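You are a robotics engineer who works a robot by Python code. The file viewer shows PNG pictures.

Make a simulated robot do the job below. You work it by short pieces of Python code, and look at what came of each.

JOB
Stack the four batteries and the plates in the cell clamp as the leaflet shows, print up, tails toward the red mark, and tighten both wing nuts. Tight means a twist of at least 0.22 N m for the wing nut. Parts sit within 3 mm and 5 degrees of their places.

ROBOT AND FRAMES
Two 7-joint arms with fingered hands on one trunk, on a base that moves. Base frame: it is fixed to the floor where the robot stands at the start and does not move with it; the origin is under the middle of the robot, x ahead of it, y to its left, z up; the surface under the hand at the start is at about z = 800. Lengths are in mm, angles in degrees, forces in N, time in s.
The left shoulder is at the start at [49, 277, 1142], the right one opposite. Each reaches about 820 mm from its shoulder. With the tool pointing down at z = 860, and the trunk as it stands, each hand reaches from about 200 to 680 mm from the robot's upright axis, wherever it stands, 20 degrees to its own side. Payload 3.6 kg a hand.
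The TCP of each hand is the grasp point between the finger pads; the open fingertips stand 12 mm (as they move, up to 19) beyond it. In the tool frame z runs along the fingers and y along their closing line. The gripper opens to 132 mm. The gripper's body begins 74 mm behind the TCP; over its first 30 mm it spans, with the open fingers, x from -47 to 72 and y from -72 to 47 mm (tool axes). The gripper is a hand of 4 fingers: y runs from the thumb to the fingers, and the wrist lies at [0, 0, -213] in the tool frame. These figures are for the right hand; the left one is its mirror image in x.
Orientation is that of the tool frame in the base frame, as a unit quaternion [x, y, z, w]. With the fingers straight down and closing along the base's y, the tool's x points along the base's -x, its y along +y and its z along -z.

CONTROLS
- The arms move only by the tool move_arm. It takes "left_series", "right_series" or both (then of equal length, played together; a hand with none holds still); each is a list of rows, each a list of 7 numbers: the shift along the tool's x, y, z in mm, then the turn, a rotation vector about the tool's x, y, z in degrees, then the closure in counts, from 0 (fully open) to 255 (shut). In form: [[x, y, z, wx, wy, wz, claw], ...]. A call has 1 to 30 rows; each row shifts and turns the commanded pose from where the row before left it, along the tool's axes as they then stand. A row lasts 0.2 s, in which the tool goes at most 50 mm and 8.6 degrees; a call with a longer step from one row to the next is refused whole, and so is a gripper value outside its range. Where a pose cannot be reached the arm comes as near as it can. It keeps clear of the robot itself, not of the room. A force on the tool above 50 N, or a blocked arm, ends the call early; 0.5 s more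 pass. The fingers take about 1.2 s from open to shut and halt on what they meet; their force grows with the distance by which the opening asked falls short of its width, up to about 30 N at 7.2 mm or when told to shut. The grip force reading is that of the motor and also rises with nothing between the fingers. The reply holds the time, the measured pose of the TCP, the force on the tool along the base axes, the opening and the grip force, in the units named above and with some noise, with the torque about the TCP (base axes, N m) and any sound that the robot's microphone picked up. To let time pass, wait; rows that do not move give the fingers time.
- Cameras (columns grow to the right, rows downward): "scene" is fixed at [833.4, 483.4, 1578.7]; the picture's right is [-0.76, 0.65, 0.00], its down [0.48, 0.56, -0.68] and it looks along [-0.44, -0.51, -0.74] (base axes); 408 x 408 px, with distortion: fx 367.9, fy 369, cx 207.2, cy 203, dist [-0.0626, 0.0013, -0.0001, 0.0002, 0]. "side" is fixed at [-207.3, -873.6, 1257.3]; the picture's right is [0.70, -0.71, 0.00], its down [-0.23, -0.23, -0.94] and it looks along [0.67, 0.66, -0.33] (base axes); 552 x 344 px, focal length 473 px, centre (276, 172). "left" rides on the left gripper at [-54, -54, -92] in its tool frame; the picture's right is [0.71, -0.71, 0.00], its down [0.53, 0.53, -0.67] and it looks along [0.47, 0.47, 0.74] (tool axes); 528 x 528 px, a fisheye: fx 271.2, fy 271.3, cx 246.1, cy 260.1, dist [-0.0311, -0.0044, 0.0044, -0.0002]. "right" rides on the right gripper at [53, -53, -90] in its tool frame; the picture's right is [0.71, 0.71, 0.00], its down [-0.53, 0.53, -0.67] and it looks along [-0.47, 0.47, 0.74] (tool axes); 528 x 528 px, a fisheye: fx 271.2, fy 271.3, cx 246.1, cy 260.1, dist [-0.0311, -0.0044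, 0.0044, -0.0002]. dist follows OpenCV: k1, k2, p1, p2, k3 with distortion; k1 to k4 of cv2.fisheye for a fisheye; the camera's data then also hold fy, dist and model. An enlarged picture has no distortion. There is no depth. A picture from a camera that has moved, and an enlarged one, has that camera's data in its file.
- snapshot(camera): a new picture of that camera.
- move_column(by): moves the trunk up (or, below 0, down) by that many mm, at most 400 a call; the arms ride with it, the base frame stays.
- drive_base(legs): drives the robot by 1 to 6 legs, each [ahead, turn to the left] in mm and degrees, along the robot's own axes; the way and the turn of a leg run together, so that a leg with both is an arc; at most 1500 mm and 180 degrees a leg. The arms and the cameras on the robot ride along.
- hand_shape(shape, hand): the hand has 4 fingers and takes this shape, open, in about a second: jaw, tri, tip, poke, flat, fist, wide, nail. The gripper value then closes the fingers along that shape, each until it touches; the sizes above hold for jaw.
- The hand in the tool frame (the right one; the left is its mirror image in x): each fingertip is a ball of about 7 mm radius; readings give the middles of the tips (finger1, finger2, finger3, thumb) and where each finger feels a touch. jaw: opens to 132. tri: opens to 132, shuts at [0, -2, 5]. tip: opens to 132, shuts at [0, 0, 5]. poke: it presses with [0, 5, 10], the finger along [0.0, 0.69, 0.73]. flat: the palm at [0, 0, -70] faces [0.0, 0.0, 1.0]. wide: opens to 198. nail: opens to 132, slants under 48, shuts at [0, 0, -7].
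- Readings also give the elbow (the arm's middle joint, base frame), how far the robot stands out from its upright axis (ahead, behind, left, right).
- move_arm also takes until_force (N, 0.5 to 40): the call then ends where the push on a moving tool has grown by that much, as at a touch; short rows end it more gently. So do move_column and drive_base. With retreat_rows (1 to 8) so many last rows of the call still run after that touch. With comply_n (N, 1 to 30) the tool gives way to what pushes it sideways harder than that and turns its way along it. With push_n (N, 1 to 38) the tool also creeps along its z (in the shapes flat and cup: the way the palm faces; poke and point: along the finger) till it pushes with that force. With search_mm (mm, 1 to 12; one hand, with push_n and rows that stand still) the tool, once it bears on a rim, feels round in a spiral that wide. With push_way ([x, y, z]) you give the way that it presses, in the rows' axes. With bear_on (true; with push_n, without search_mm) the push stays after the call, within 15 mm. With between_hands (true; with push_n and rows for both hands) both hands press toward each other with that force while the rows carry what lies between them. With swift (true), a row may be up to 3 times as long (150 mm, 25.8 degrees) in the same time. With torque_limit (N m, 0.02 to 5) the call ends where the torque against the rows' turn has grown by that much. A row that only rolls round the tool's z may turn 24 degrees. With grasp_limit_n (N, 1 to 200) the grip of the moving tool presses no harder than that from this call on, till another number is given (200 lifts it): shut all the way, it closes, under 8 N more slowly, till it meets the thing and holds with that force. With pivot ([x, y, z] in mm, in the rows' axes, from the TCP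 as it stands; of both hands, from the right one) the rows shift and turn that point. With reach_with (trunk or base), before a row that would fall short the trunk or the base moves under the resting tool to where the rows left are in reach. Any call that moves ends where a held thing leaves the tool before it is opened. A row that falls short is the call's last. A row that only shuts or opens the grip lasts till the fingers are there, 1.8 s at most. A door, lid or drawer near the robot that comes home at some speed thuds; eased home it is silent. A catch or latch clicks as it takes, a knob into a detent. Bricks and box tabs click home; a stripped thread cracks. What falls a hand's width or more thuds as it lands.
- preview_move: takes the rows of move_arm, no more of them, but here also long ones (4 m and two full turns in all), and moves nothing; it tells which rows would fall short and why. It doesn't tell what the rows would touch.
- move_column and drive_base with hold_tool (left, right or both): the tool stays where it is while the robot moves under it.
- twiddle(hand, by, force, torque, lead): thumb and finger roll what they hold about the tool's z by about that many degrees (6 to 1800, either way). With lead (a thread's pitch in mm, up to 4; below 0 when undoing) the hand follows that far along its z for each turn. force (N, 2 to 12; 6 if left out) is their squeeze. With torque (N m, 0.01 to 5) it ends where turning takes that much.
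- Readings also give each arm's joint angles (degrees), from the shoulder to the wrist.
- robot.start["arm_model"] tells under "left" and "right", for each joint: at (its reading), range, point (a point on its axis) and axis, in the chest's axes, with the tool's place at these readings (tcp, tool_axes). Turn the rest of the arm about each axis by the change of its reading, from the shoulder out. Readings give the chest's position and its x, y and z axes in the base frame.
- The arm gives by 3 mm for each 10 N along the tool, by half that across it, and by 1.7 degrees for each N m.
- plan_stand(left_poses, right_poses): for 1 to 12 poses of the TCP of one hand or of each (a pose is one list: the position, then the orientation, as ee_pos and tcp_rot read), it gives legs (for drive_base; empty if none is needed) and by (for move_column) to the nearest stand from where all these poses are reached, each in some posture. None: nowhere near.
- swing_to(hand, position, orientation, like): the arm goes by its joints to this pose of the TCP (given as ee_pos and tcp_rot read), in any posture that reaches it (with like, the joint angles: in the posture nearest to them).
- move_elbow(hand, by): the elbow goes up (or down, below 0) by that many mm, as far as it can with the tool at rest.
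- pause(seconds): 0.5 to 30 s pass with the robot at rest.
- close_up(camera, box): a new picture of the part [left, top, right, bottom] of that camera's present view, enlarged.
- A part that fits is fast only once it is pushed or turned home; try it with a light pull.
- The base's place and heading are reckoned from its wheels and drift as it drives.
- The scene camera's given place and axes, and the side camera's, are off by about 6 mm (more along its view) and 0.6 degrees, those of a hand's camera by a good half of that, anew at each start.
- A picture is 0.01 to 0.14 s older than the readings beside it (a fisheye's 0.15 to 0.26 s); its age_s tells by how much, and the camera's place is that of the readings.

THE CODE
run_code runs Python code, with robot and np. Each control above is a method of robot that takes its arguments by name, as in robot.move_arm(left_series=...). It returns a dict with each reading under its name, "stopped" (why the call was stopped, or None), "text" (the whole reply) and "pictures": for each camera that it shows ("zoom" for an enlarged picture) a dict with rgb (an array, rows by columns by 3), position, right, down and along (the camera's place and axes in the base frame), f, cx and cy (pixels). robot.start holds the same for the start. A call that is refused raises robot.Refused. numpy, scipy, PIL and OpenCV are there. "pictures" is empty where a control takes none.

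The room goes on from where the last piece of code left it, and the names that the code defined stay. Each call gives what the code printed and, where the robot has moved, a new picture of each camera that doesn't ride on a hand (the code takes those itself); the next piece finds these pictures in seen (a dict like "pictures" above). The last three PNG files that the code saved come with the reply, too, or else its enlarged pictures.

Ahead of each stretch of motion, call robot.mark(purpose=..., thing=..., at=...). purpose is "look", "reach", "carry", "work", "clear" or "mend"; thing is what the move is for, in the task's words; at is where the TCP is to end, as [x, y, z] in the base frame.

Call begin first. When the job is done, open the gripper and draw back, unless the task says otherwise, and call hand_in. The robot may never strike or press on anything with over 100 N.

Request:
begin()

```text
The code runs in /workdir/runs/start0.
time_s: 0.0
left_ee_pos: [425.8, 213.5, 1123.4]
left_tcp_rot: [0.001, 1.0, -0.001, -0.001]
left_force: [0.1, 0.6, 0.1]
left_moment: [-0.01, -0.01, -0.02]
left_grip_width: 132.1
left_gripper_force: 0.1
left_shape: jaw
left_fingertips: [[-73.3, -0.2, 5.7], [-0.2, 72.8, 5.2], [72.9, 0.2, 5.3], [0.2, -73.0, 5.2]]
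left_joint angles: [91.3, 57.3, -48.4, 100.7, -73.4, 114.6, -21.5]
left_elbow: [304.1, 441.9, 1212.7]
right_ee_pos: [333.8, -119.0, 1093.4]
right_tcp_rot: [0.0, 1.0, 0.0, -0.001]
right_force: [0.5, 0.3, -0.2]
right_moment: [-0.03, 0.01, -0.02]
right_grip_width: 131.8
right_gripper_force: 0.2
right_shape: jaw
right_fingertips: [[71.9, 0.3, 5.2], [0.0, 72.5, 4.8], [-72.2, 0.3, 5.0], [0.7, -73.1, 5.8]]
right_joint angles: [91.9, 44.4, -46.6, 116.8, 110.2, -110.8, 6.8]
right_elbow: [340.8, -385.9, 1196.7]
trunk travel left (down, up): [-400.0, 276.0]
robot x, y, heading: [2.2, -1.6, -0.1]
stands out: [506.0, 260.0, 518.0, 454.0]
chest position: [10.3, 0.9, 1122.6]
chest axes: [[0.9992, 0.0, -0.039], [0.0, 1.0, 0.0], [0.039, 0.0, 0.9992]]
at 0 s; pictures: scene, side
```

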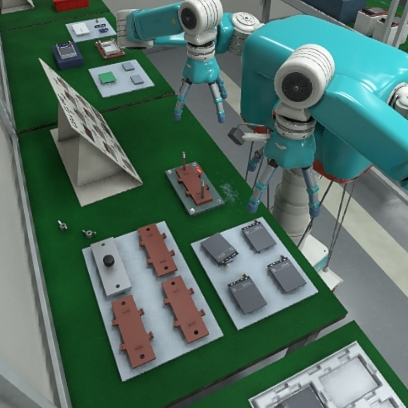

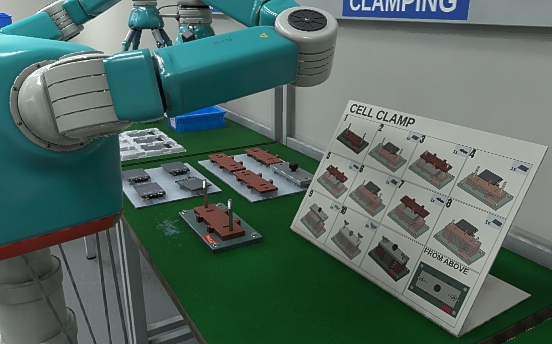

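```python
from PIL import Image
import cv2
def save(p,name,scale=1):
    im=Image.fromarray(p['rgb'] if isinstance(p,dict) else p)
    if scale!=1: im=im.resize((int(im.width*scale),int(im.height*scale)),Image.LANCZOS)
    im.save(name)
print(robot.start.keys())
for k,v in robot.start['pictures'].items(): print(k,{a:b for a,b in v.items() if a!='rgb'})
r=robot.close_up(camera='side',box=[285,90,535,340]); print(r['text']); print({a:b for a,b in r['pictures']['zoom'].items() if a!='rgb'}, r['pictures']['zoom']['rgb'].shape)
save(r['pictures']['zoom'],'a.png')
r=robot.snapshot(camera='left');pl=r['pictures']['left'];save(pl,'b.png',2)
r=robot.snapshot(camera='right');pr=r['pictures']['right'];save(pr,'c.png',2)
print({a:b for a,b in pl.items() if a!='rgb'})
```

```text
dict_keys(['stopped', 'text', 'time_s', 'left_ee_pos', 'left_tcp_rot', 'left_force', 'left_moment', 'left_grip_width', 'left_gripper_force', 'left_shape', 'left_fingertips', 'left_joint angles', 'left_elbow', 'right_ee_pos', 'right_tcp_rot', 'right_force', 'right_moment', 'right_grip_width', 'right_gripper_force', 'right_shape', 'right_fingertips', 'right_joint angles', 'right_elbow', 'trunk travel left (down, up)', 'robot x, y, heading', 'stands out', 'chest position', 'chest axes', 'pictures', 'arm_model'])
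scene {'position': array([ 833.4,  483.4, 1578.7]), 'right': array([-0.7597,  0.6503,  0.    ]), 'down': array([ 0.4793,  0.5599, -0.6759]), 'along': array([-0.4395, -0.5134, -0.737 ]), 'f': 367.9, 'cx': 207.2, 'cy': 203.0, 'fy': 369.0, 'dist': array([-0.0626,  0.0013, -0.0001,  0.0002,  0.    ]), 'model': 'radial', 'age_s': 0.135}
right {'position': array([ 280.7, -170.6, 1182.8]), 'right': array([-0.7081,  0.7062,  0.0013]), 'down': array([0.5264, 0.5266, 0.6675]), 'along': array([ 0.4707,  0.4733, -0.7446]), 'f': 271.2, 'cx': 246.1, 'cy': 260.1, 'fy': 271.3, 'dist': array([-0.0311, -0.0044,  0.0044, -0.0002]), 'model': 'fisheye', 'age_s': 0.202}
left {'position': array([ 478.8,  159.7, 1218.4]), 'right': array([-7.062e-01, -7.080e-01, -1.000e-04]), 'down': array([-0.5264,  0.5249,  0.669 ]), 'along': array([-0.4736,  0.4725, -0.7434]), 'f': 271.2, 'cx': 246.1, 'cy': 260.1, 'fy': 271.3, 'dist': array([-0.0311, -0.0044,  0.0044, -0.0002]), 'model': 'fisheye', 'age_s': 0.189}
side {'position': array([-207.3, -873.6, 1257.3]), 'right': array([ 0.7034, -0.7108,  0.    ]), 'down': array([-0.2334, -0.231 , -0.9445]), 'along': array([ 0.6714,  0.6644, -0.3284]), 'f': 472.6, 'cx': 276.0, 'cy': 172.0, 'age_s': 0.11}
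1.38 times; it has an f, cx and cy of its own
{'position': array([-207.3, -873.6, 1257.3]), 'right': array([ 0.7034, -0.7108,  0.    ]), 'down': array([-0.2334, -0.231 , -0.9445]), 'along': array([ 0.6714,  0.6644, -0.3284]), 'f': 650.3, 'cx': 172.2, 'cy': 112.8, 'age_s': 0.11} (344, 552, 3)
{'position': array([ 478.8,  159.7, 1218.4]), 'right': array([-7.062e-01, -7.080e-01, -1.000e-04]), 'down': array([-0.5264,  0.5249,  0.669 ]), 'along': array([-0.4736,  0.4725, -0.7434]), 'f': 271.2, 'cx': 246.1, 'cy': 260.1, 'fy': 271.3, 'dist': array([-0.0311, -0.0044,  0.0044, -0.0002]), 'model': 'fisheye', 'age_s': 0.189}
at 0 s; pictures: a.png, b.png, c.png
```

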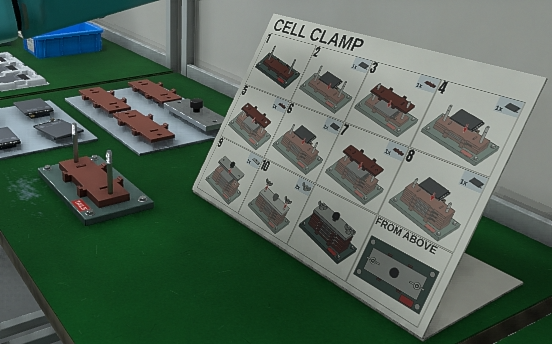

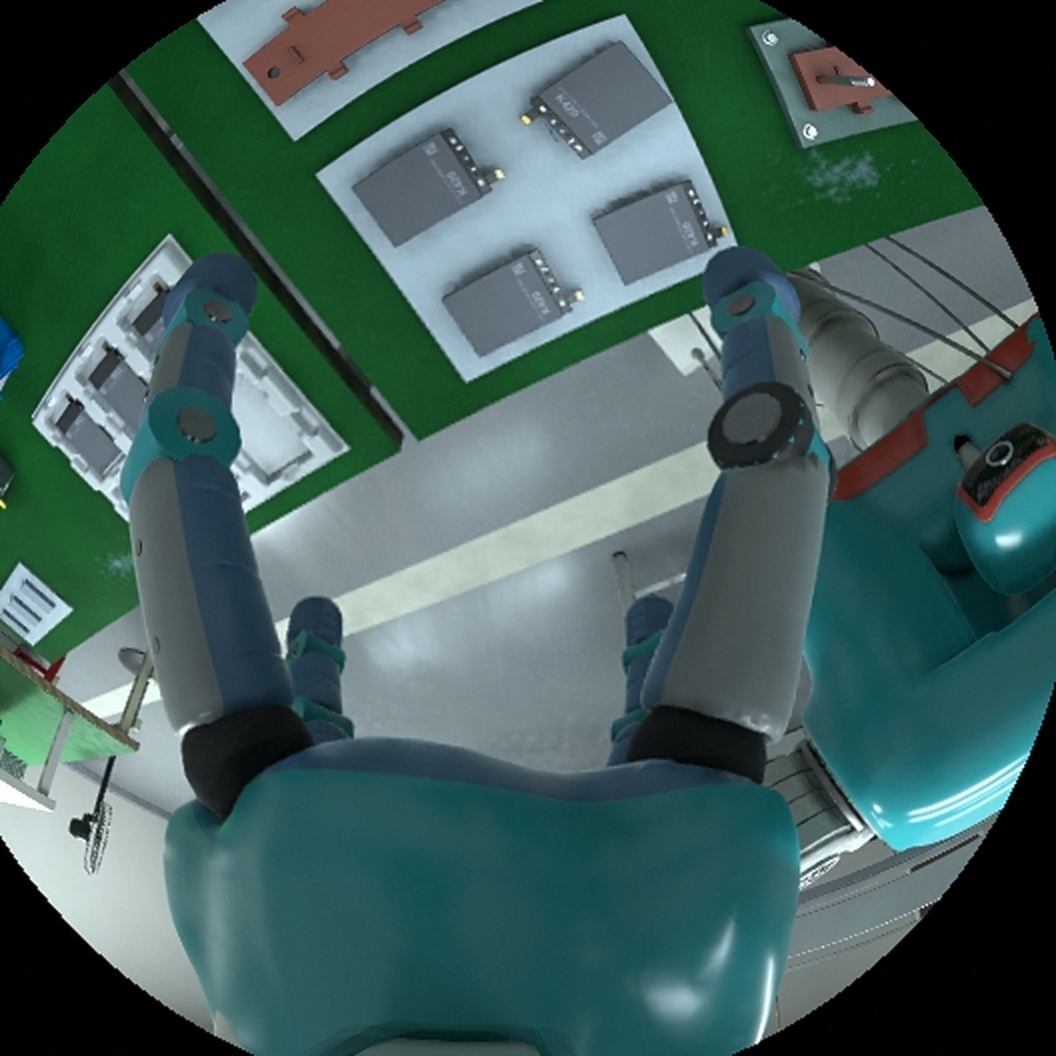

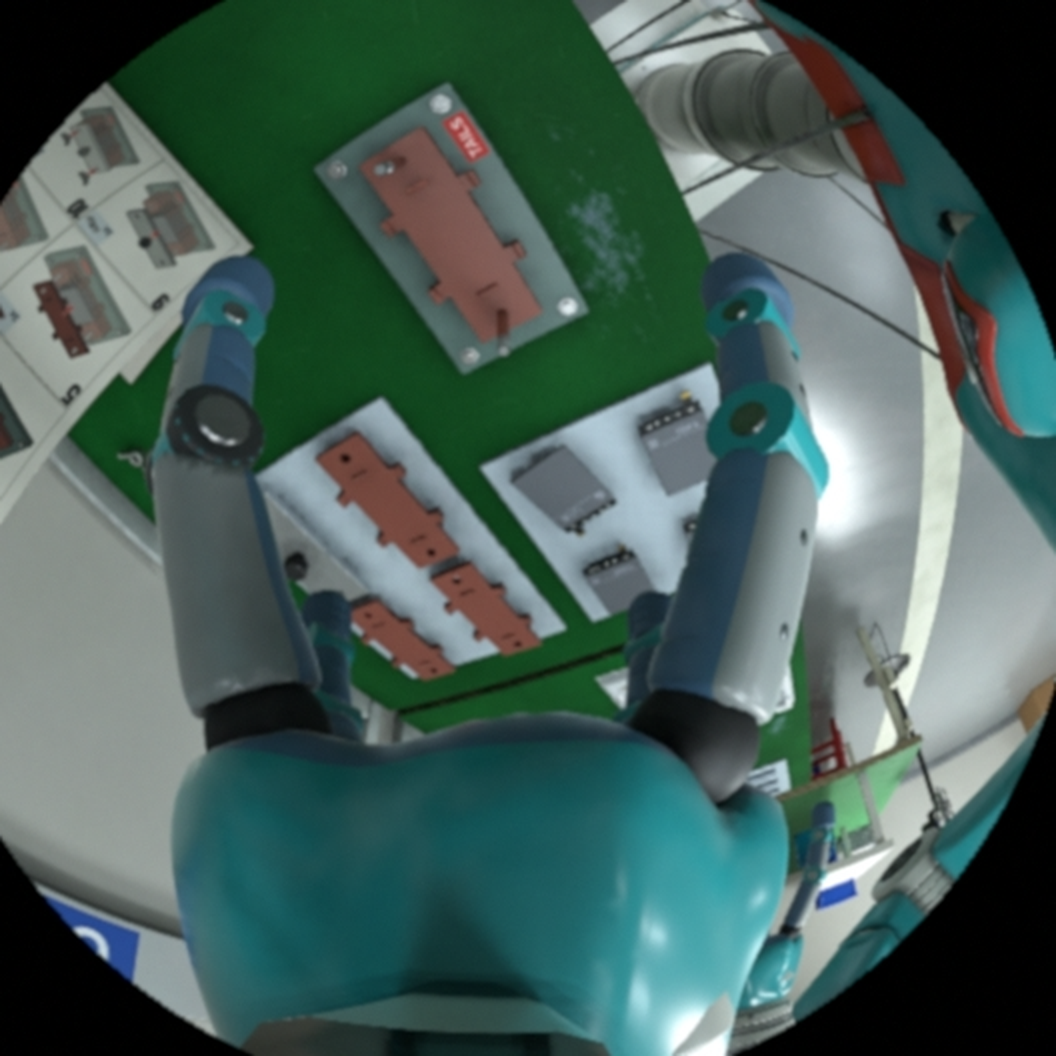

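```python
def zoom(cam,box,name=None,scale=2):
    r=robot.close_up(camera=cam,box=box); p=r['pictures']['zoom']
    if name: save(p,name,scale)
    return p
zoom('side',[325,105,425,175],'a.png')
zoom('side',[400,125,535,210],'b.png')
zoom('side',[305,150,415,220],'c.png')
```

```text
at 0 s; pictures: a.png, b.png, c.png
```

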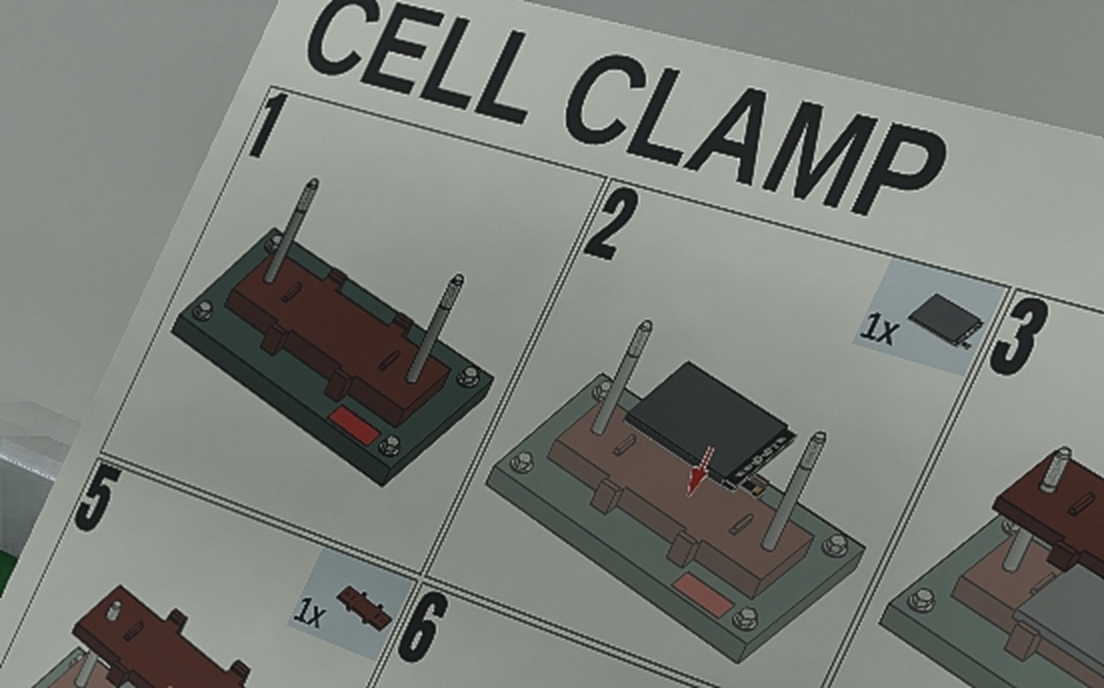

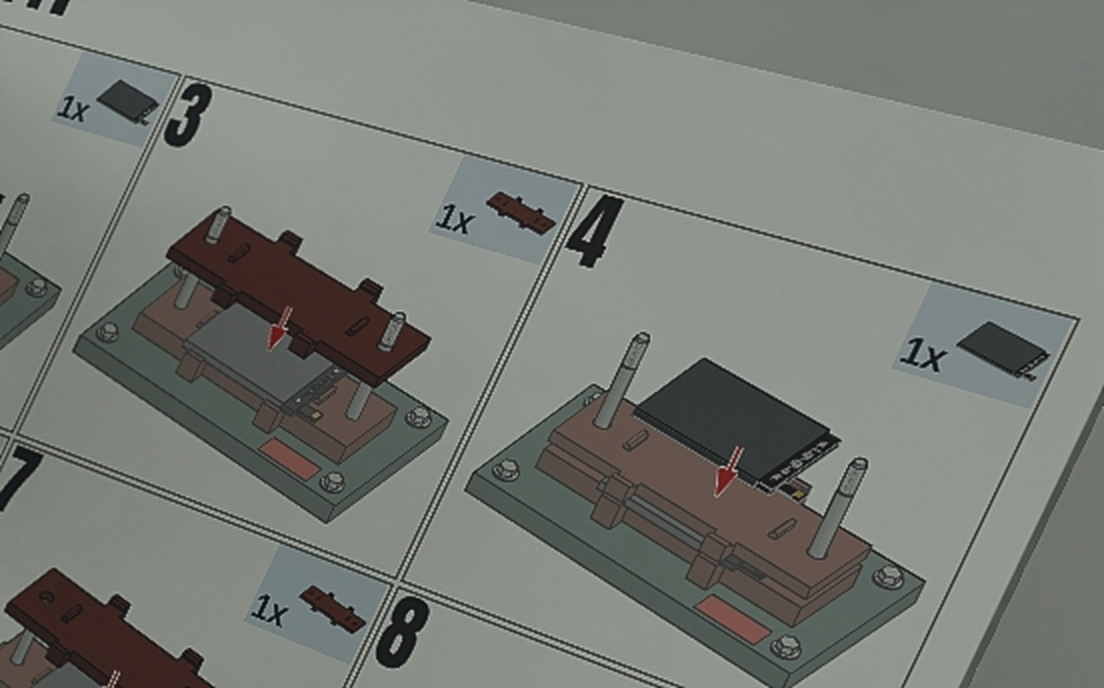

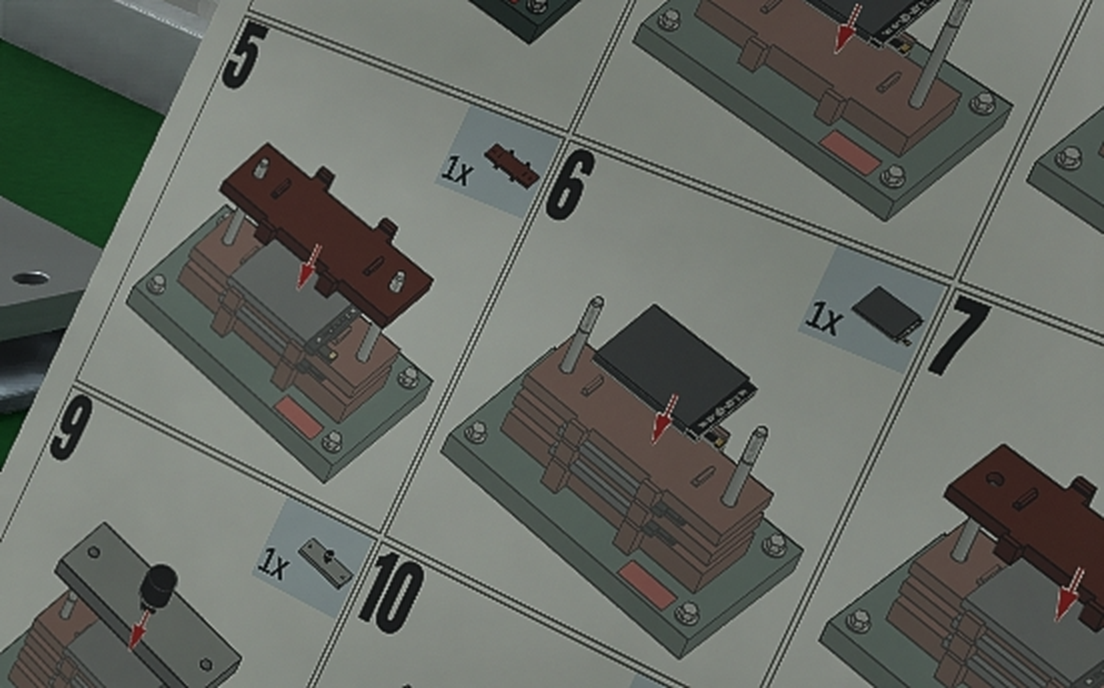

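```python
zoom('side',[385,180,515,265],'a.png')
zoom('side',[290,190,400,265],'b.png')
zoom('side',[355,225,495,335],'c.png')
```

```text
at 0 s; pictures: a.png, b.png, c.png
```

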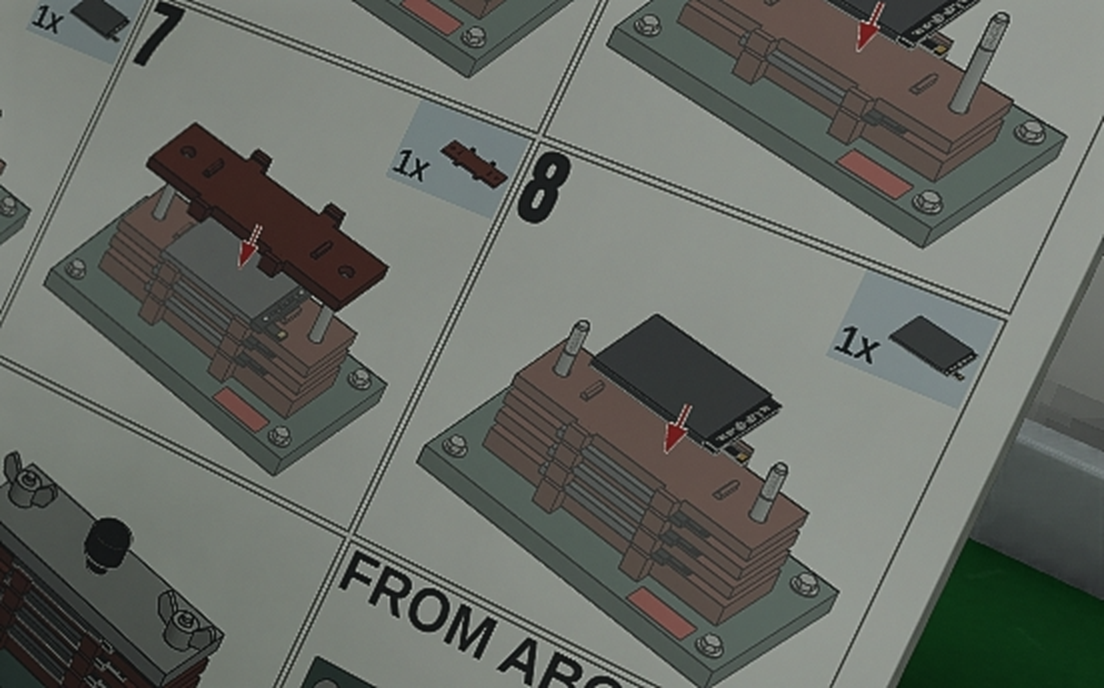

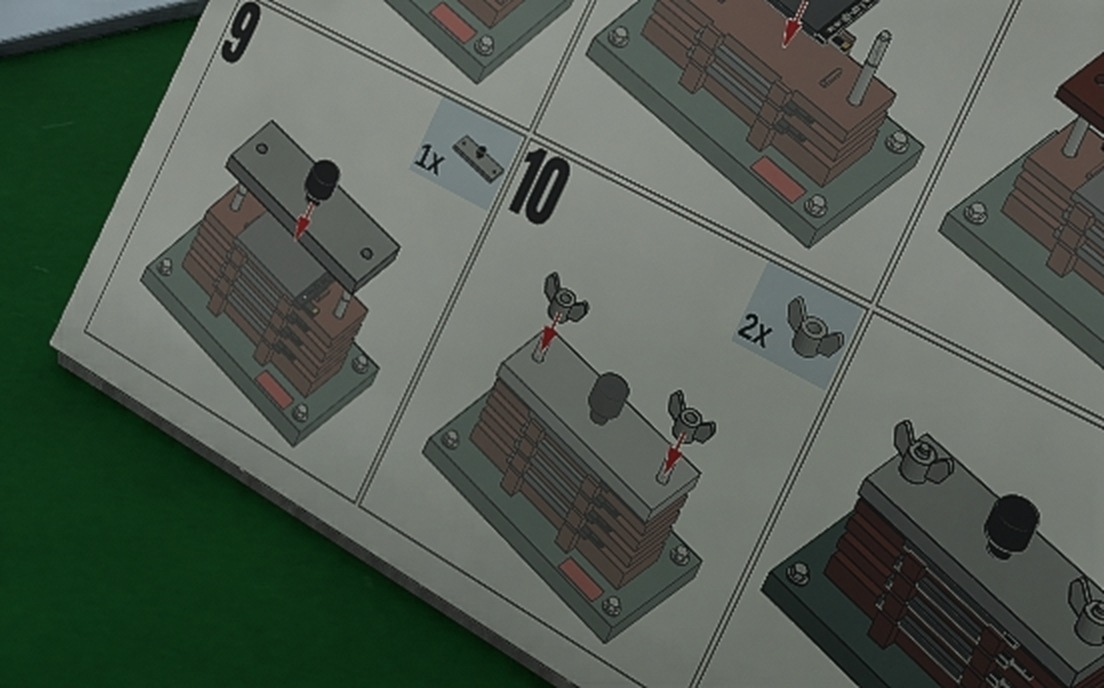

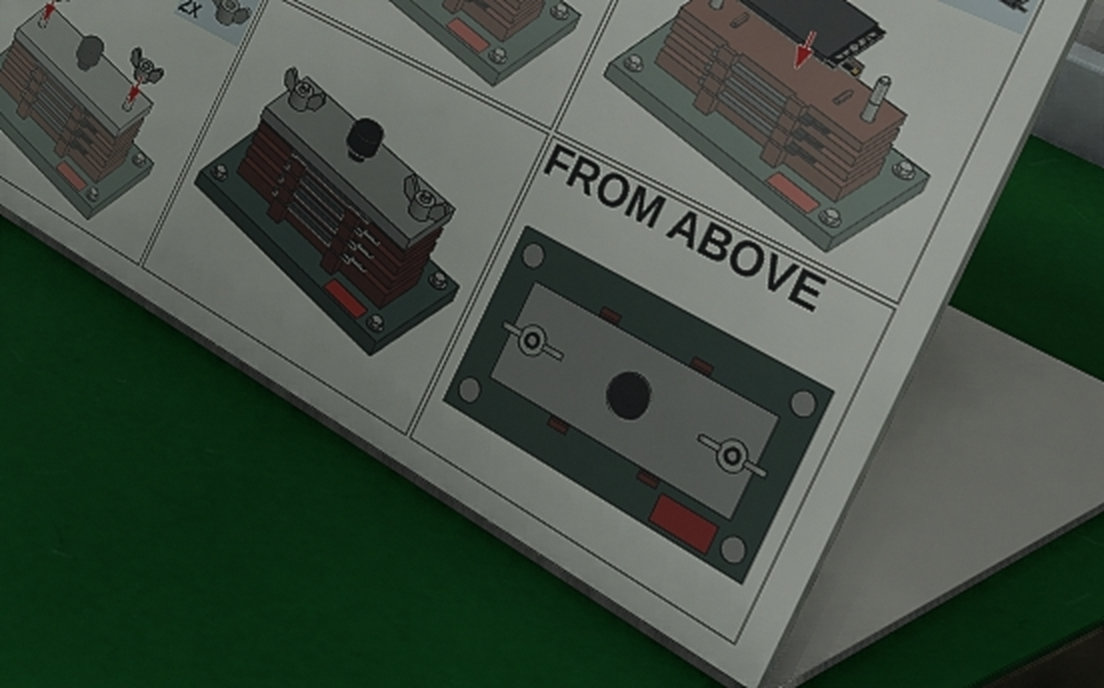

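```python
Z={}
Z['sc_clamp']=zoom('scene',[158,145,230,217],'a.png')
Z['sc_bat']=zoom('scene',[190,210,320,340],'b.png')
Z['sc_pl']=zoom('scene',[75,215,235,385],'c.png')
for k in Z: print(k,Z[k]['f'],Z[k]['cx'],Z[k]['cy'],Z[k]['rgb'].shape, Z[k]['along'])
```

```text
sc_clamp 2079.8 278.6 328.1 (408, 408, 3) [-0.4395 -0.5134 -0.737 ]
sc_bat 1138.8 53.7 -21.5 (408, 408, 3) [-0.4395 -0.5134 -0.737 ]
sc_pl 862.3 329.6 -28.1 (408, 408, 3) [-0.4395 -0.5134 -0.737 ]
at 0 s; pictures: a.png, b.png, c.png
```

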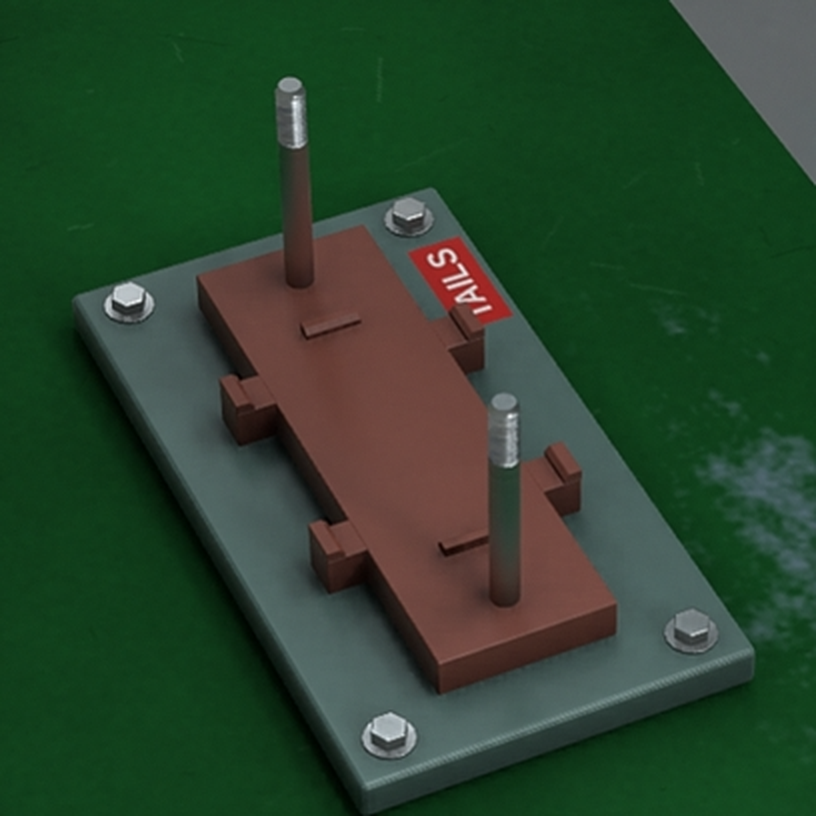

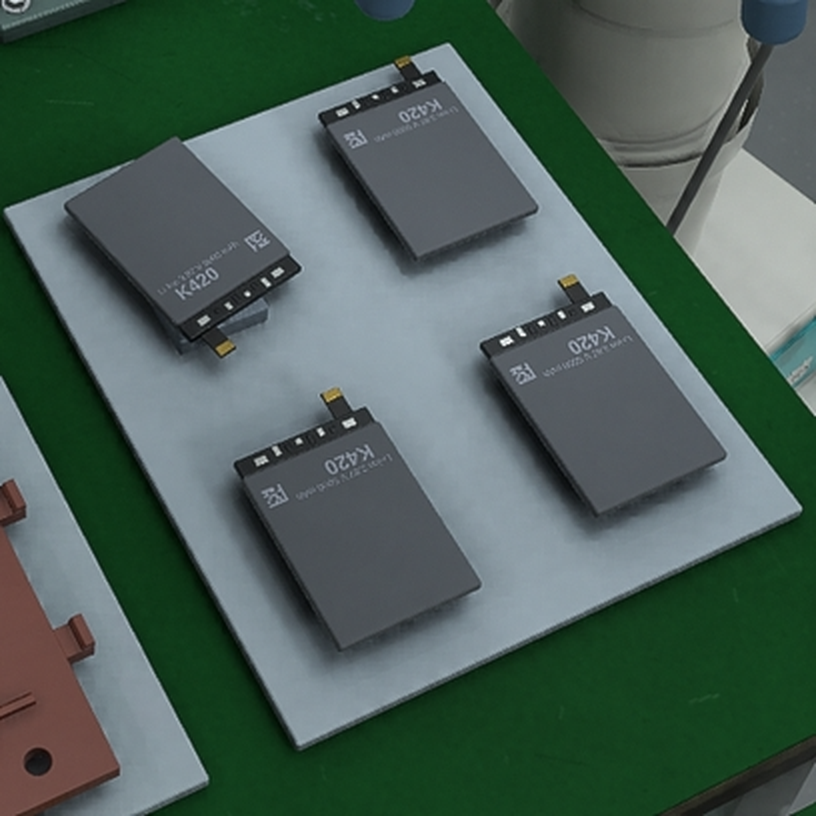

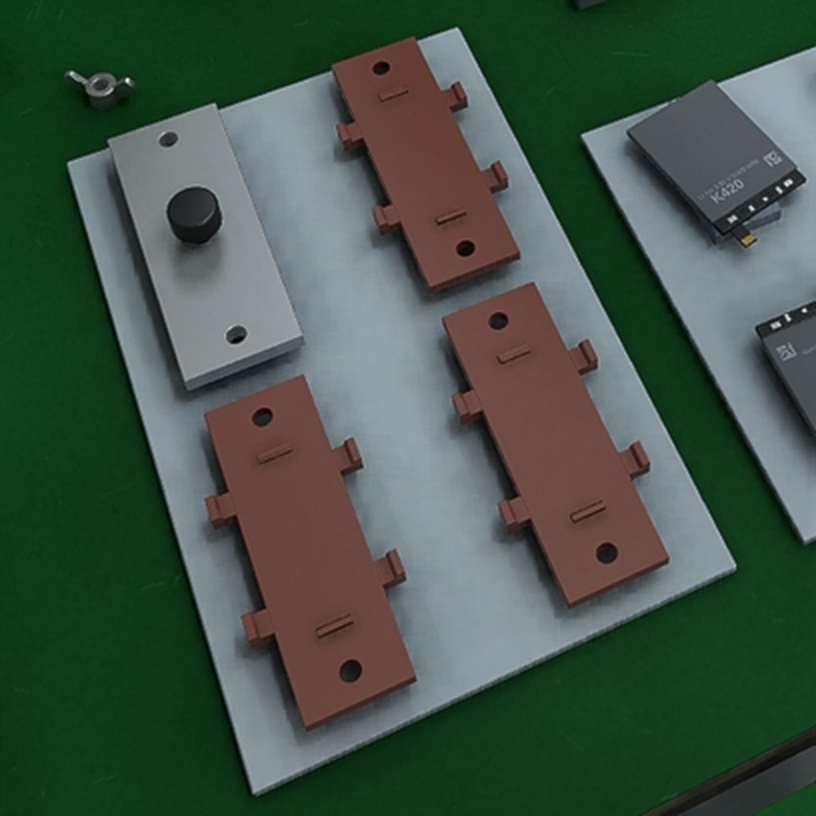

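```python
Z['si_clamp']=zoom('side',[172,175,272,255],'a.png')
Z['si_bat']=zoom('side',[120,155,225,215],'b.png')
Z['sc_nut']=zoom('scene',[45,200,113,268],'c.png')
for k in Z: print(k,Z[k]['f'],Z[k]['cx'],Z[k]['cy'],Z[k]['rgb'].shape, Z[k]['along'])
```

```text
sc_clamp 2079.8 278.6 328.1 (408, 408, 3) [-0.4395 -0.5134 -0.737 ]
sc_bat 1138.8 53.7 -21.5 (408, 408, 3) [-0.4395 -0.5134 -0.737 ]
sc_pl 862.3 329.6 -28.1 (408, 408, 3) [-0.4395 -0.5134 -0.737 ]
si_clamp 2032.0 508.2 -12.9 (344, 552, 3) [ 0.6714  0.6644 -0.3284]
si_bat 2484.3 820.1 103.7 (344, 552, 3) [ 0.6714  0.6644 -0.3284]
sc_nut 2145.2 959.7 20.9 (408, 408, 3) [-0.4395 -0.5134 -0.737 ]
at 0 s; pictures: a.png, b.png, c.png
```

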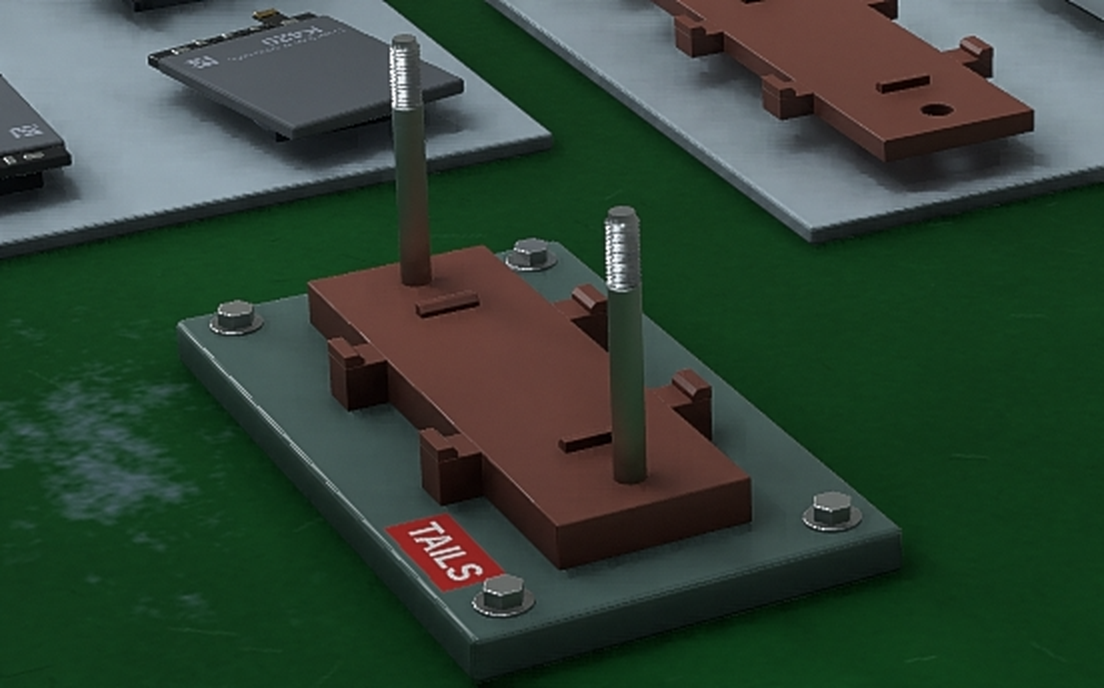

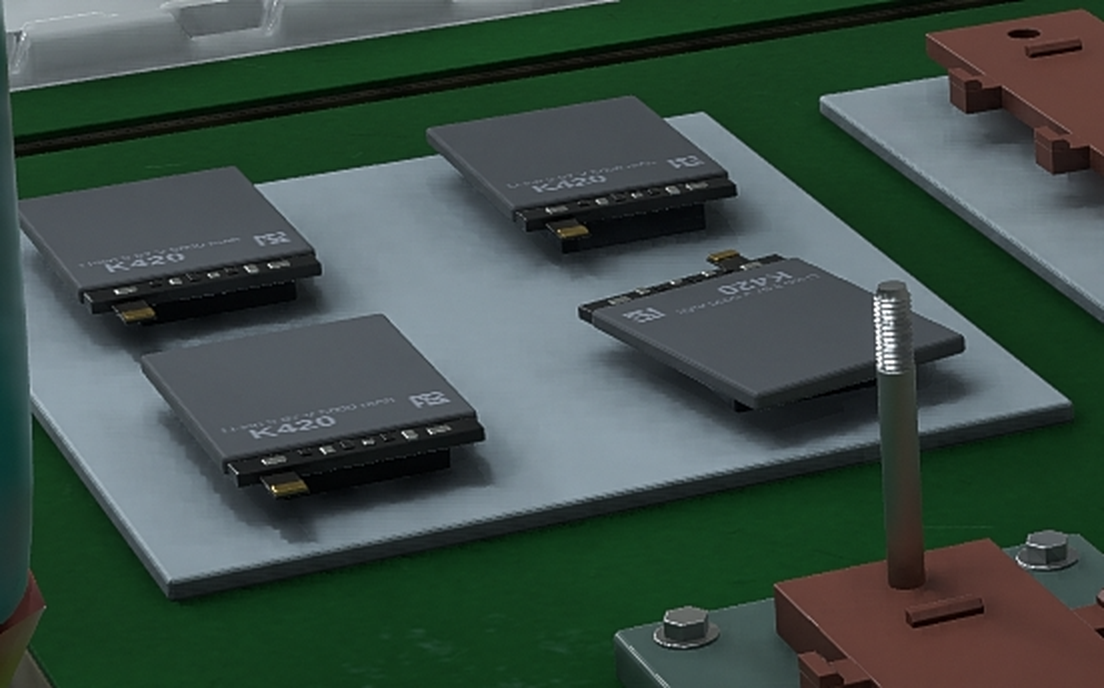

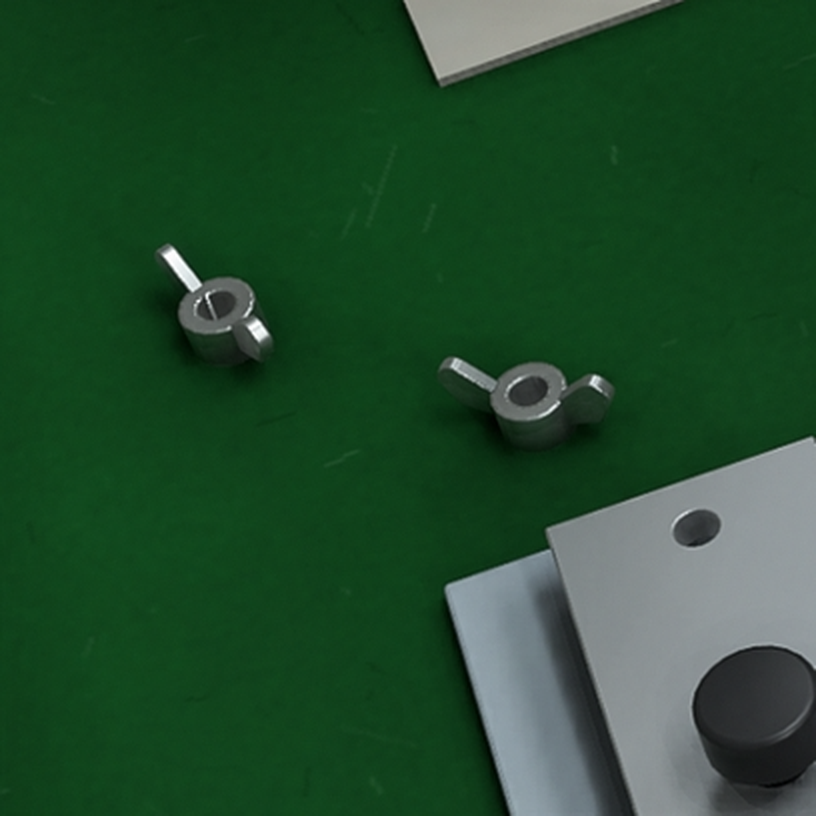

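```python
from scipy.spatial.transform import Rotation as Rot
from scipy.optimize import least_squares
def camR(p): return np.array([p['right'],p['down'],p['along']],float)
def ray(p,u,v):
    fy=p.get('fy',p['f'])
    x=(u-p['cx'])/p['f']; y=(v-p['cy'])/fy
    m=p.get('model')
    if m=='fisheye':
        q=cv2.fisheye.undistortPoints(np.array([[[x,y]]],float),np.eye(3),np.array(p['dist'],float))[0,0]; x,y=q
    elif m=='radial':
        q=cv2.undistortPoints(np.array([[[x,y]]],float),np.eye(3),np.array(p['dist'],float))[0,0]; x,y=q
    d=camR(p).T@np.array([x,y,1.]); return np.array(p['position'],float),d/np.linalg.norm(d)
def proj(p,P):
    P=np.atleast_2d(np.array(P,float)); c=(P-p['position'])@camR(p).T
    fy=p.get('fy',p['f']); m=p.get('model')
    if m=='fisheye':
        r=np.hypot(c[:,0],c[:,1]); th=np.arctan2(r,c[:,2]); k=p['dist']
        td=th*(1+k[0]*th**2+k[1]*th**4+k[2]*th**6+k[3]*th**8); x=td*c[:,0]/r; y=td*c[:,1]/r
    else:
        x=c[:,0]/c[:,2]; y=c[:,1]/c[:,2]
        if m=='radial':
            k=p['dist']; r2=x*x+y*y; s=1+k[0]*r2+k[1]*r2*r2+k[4]*r2**3
            x,y=x*s+2*k[2]*x*y+k[3]*(r2+2*x*x), y*s+k[2]*(r2+2*y*y)+2*k[3]*x*y
    return np.stack([x*p['f']+p['cx'],y*fy+p['cy']],1)
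def onz(p,u,v,z):
    o,d=ray(p,u,v); return o+d*(z-o[2])/d[2]
def tri(rs):
    A=np.zeros((3,3));b=np.zeros(3)
    for o,d in rs:
        M=np.eye(3)-np.outer(d,d);A+=M;b+=M@o
    P=np.linalg.solve(A,b); return P,[np.linalg.norm(np.cross(P-o,d)) for o,d in rs]
np.set_printoptions(precision=2,suppress=True,linewidth=150)
Z['r_clamp']=zoom('right',[150,35,300,190],'a.png')
Z['l_bat']=zoom('left',[155,0,375,200],'b.png')
Z['r_pl']=zoom('right',[120,190,300,350],'c.png')
for k in ['r_clamp','l_bat','r_pl']: print(k,{a:b for a,b in Z[k].items() if a!='rgb'},Z[k]['rgb'].shape)
```

```text
r_clamp {'position': array([ 280.7, -170.6, 1182.8]), 'right': array([-0.71,  0.71,  0.  ]), 'down': array([0.53, 0.53, 0.67]), 'along': array([ 0.47,  0.47, -0.74]), 'f': 549.4, 'cx': 331.2, 'cy': 673.7, 'age_s': 0.202} (528, 528, 3)
l_bat {'position': array([ 478.8,  159.7, 1218.4]), 'right': array([-0.71, -0.71, -0.  ]), 'down': array([-0.53,  0.52,  0.67]), 'along': array([-0.47,  0.47, -0.74]), 'f': 333.0, 'cx': 210.6, 'cy': 603.0, 'age_s': 0.189} (528, 528, 3)
r_pl {'position': array([ 280.7, -170.6, 1182.8]), 'right': array([-0.71,  0.71,  0.  ]), 'down': array([0.53, 0.53, 0.67]), 'along': array([ 0.47,  0.47, -0.74]), 'f': 712.9, 'cx': 377.8, 'cy': 232.2, 'age_s': 0.202} (528, 528, 3)
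at 0 s; pictures: a.png, b.png, c.png
```

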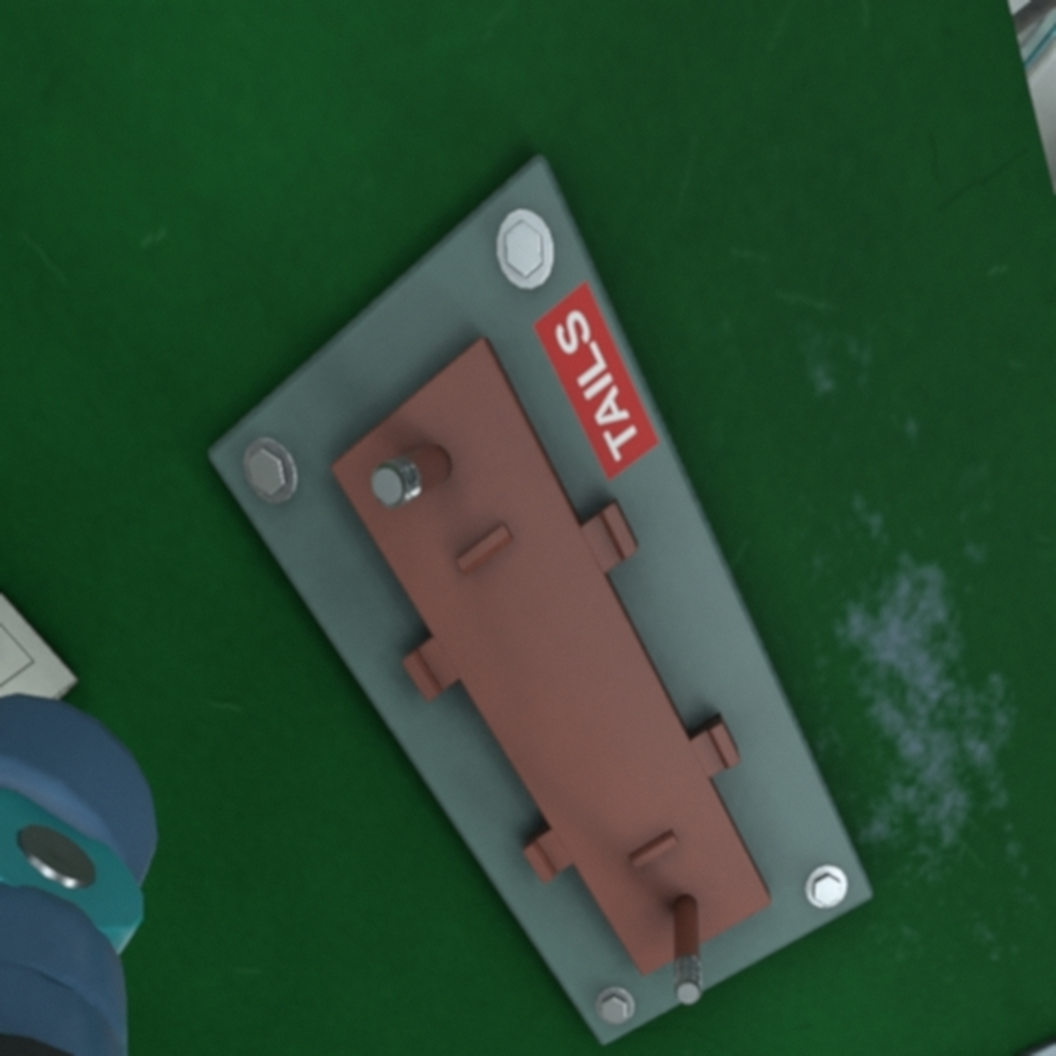

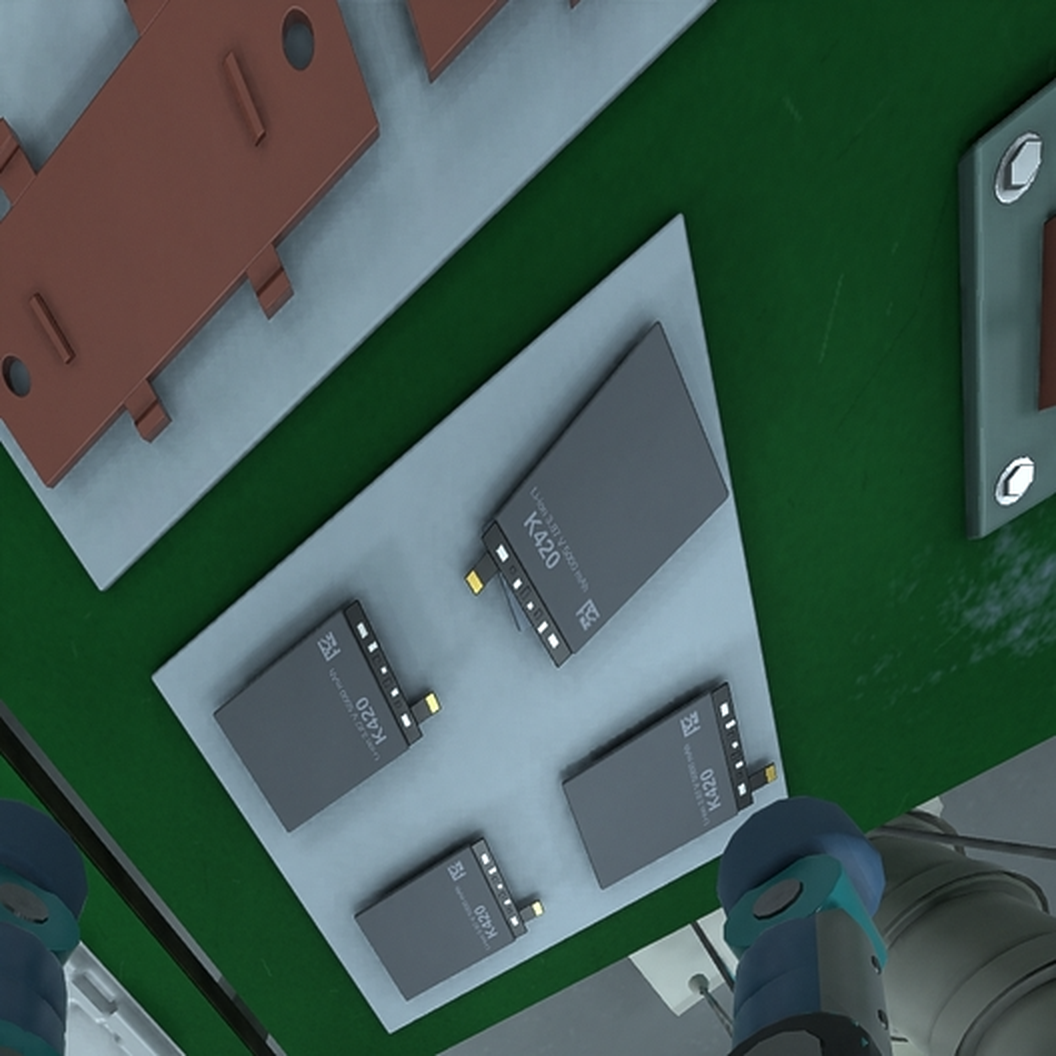

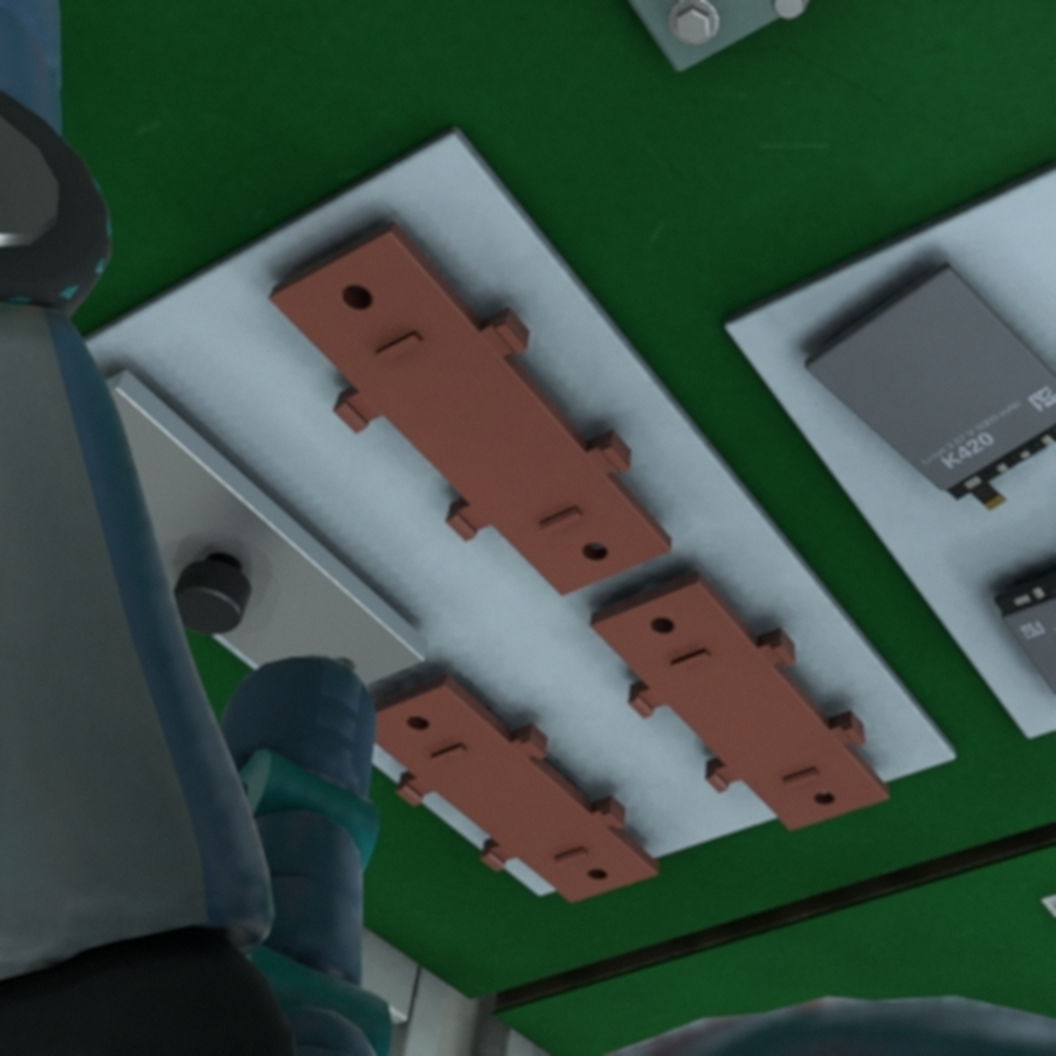

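```python
Z['l_clamp']=zoom('left',[365,0,455,85],'a.png')
Z['si_pl']=zoom('side',[195,135,320,210],'b.png')
Z['r_bat']=zoom('right',[235,175,365,315],'c.png')
```

```text
at 0 s; pictures: a.png, b.png, c.png
```

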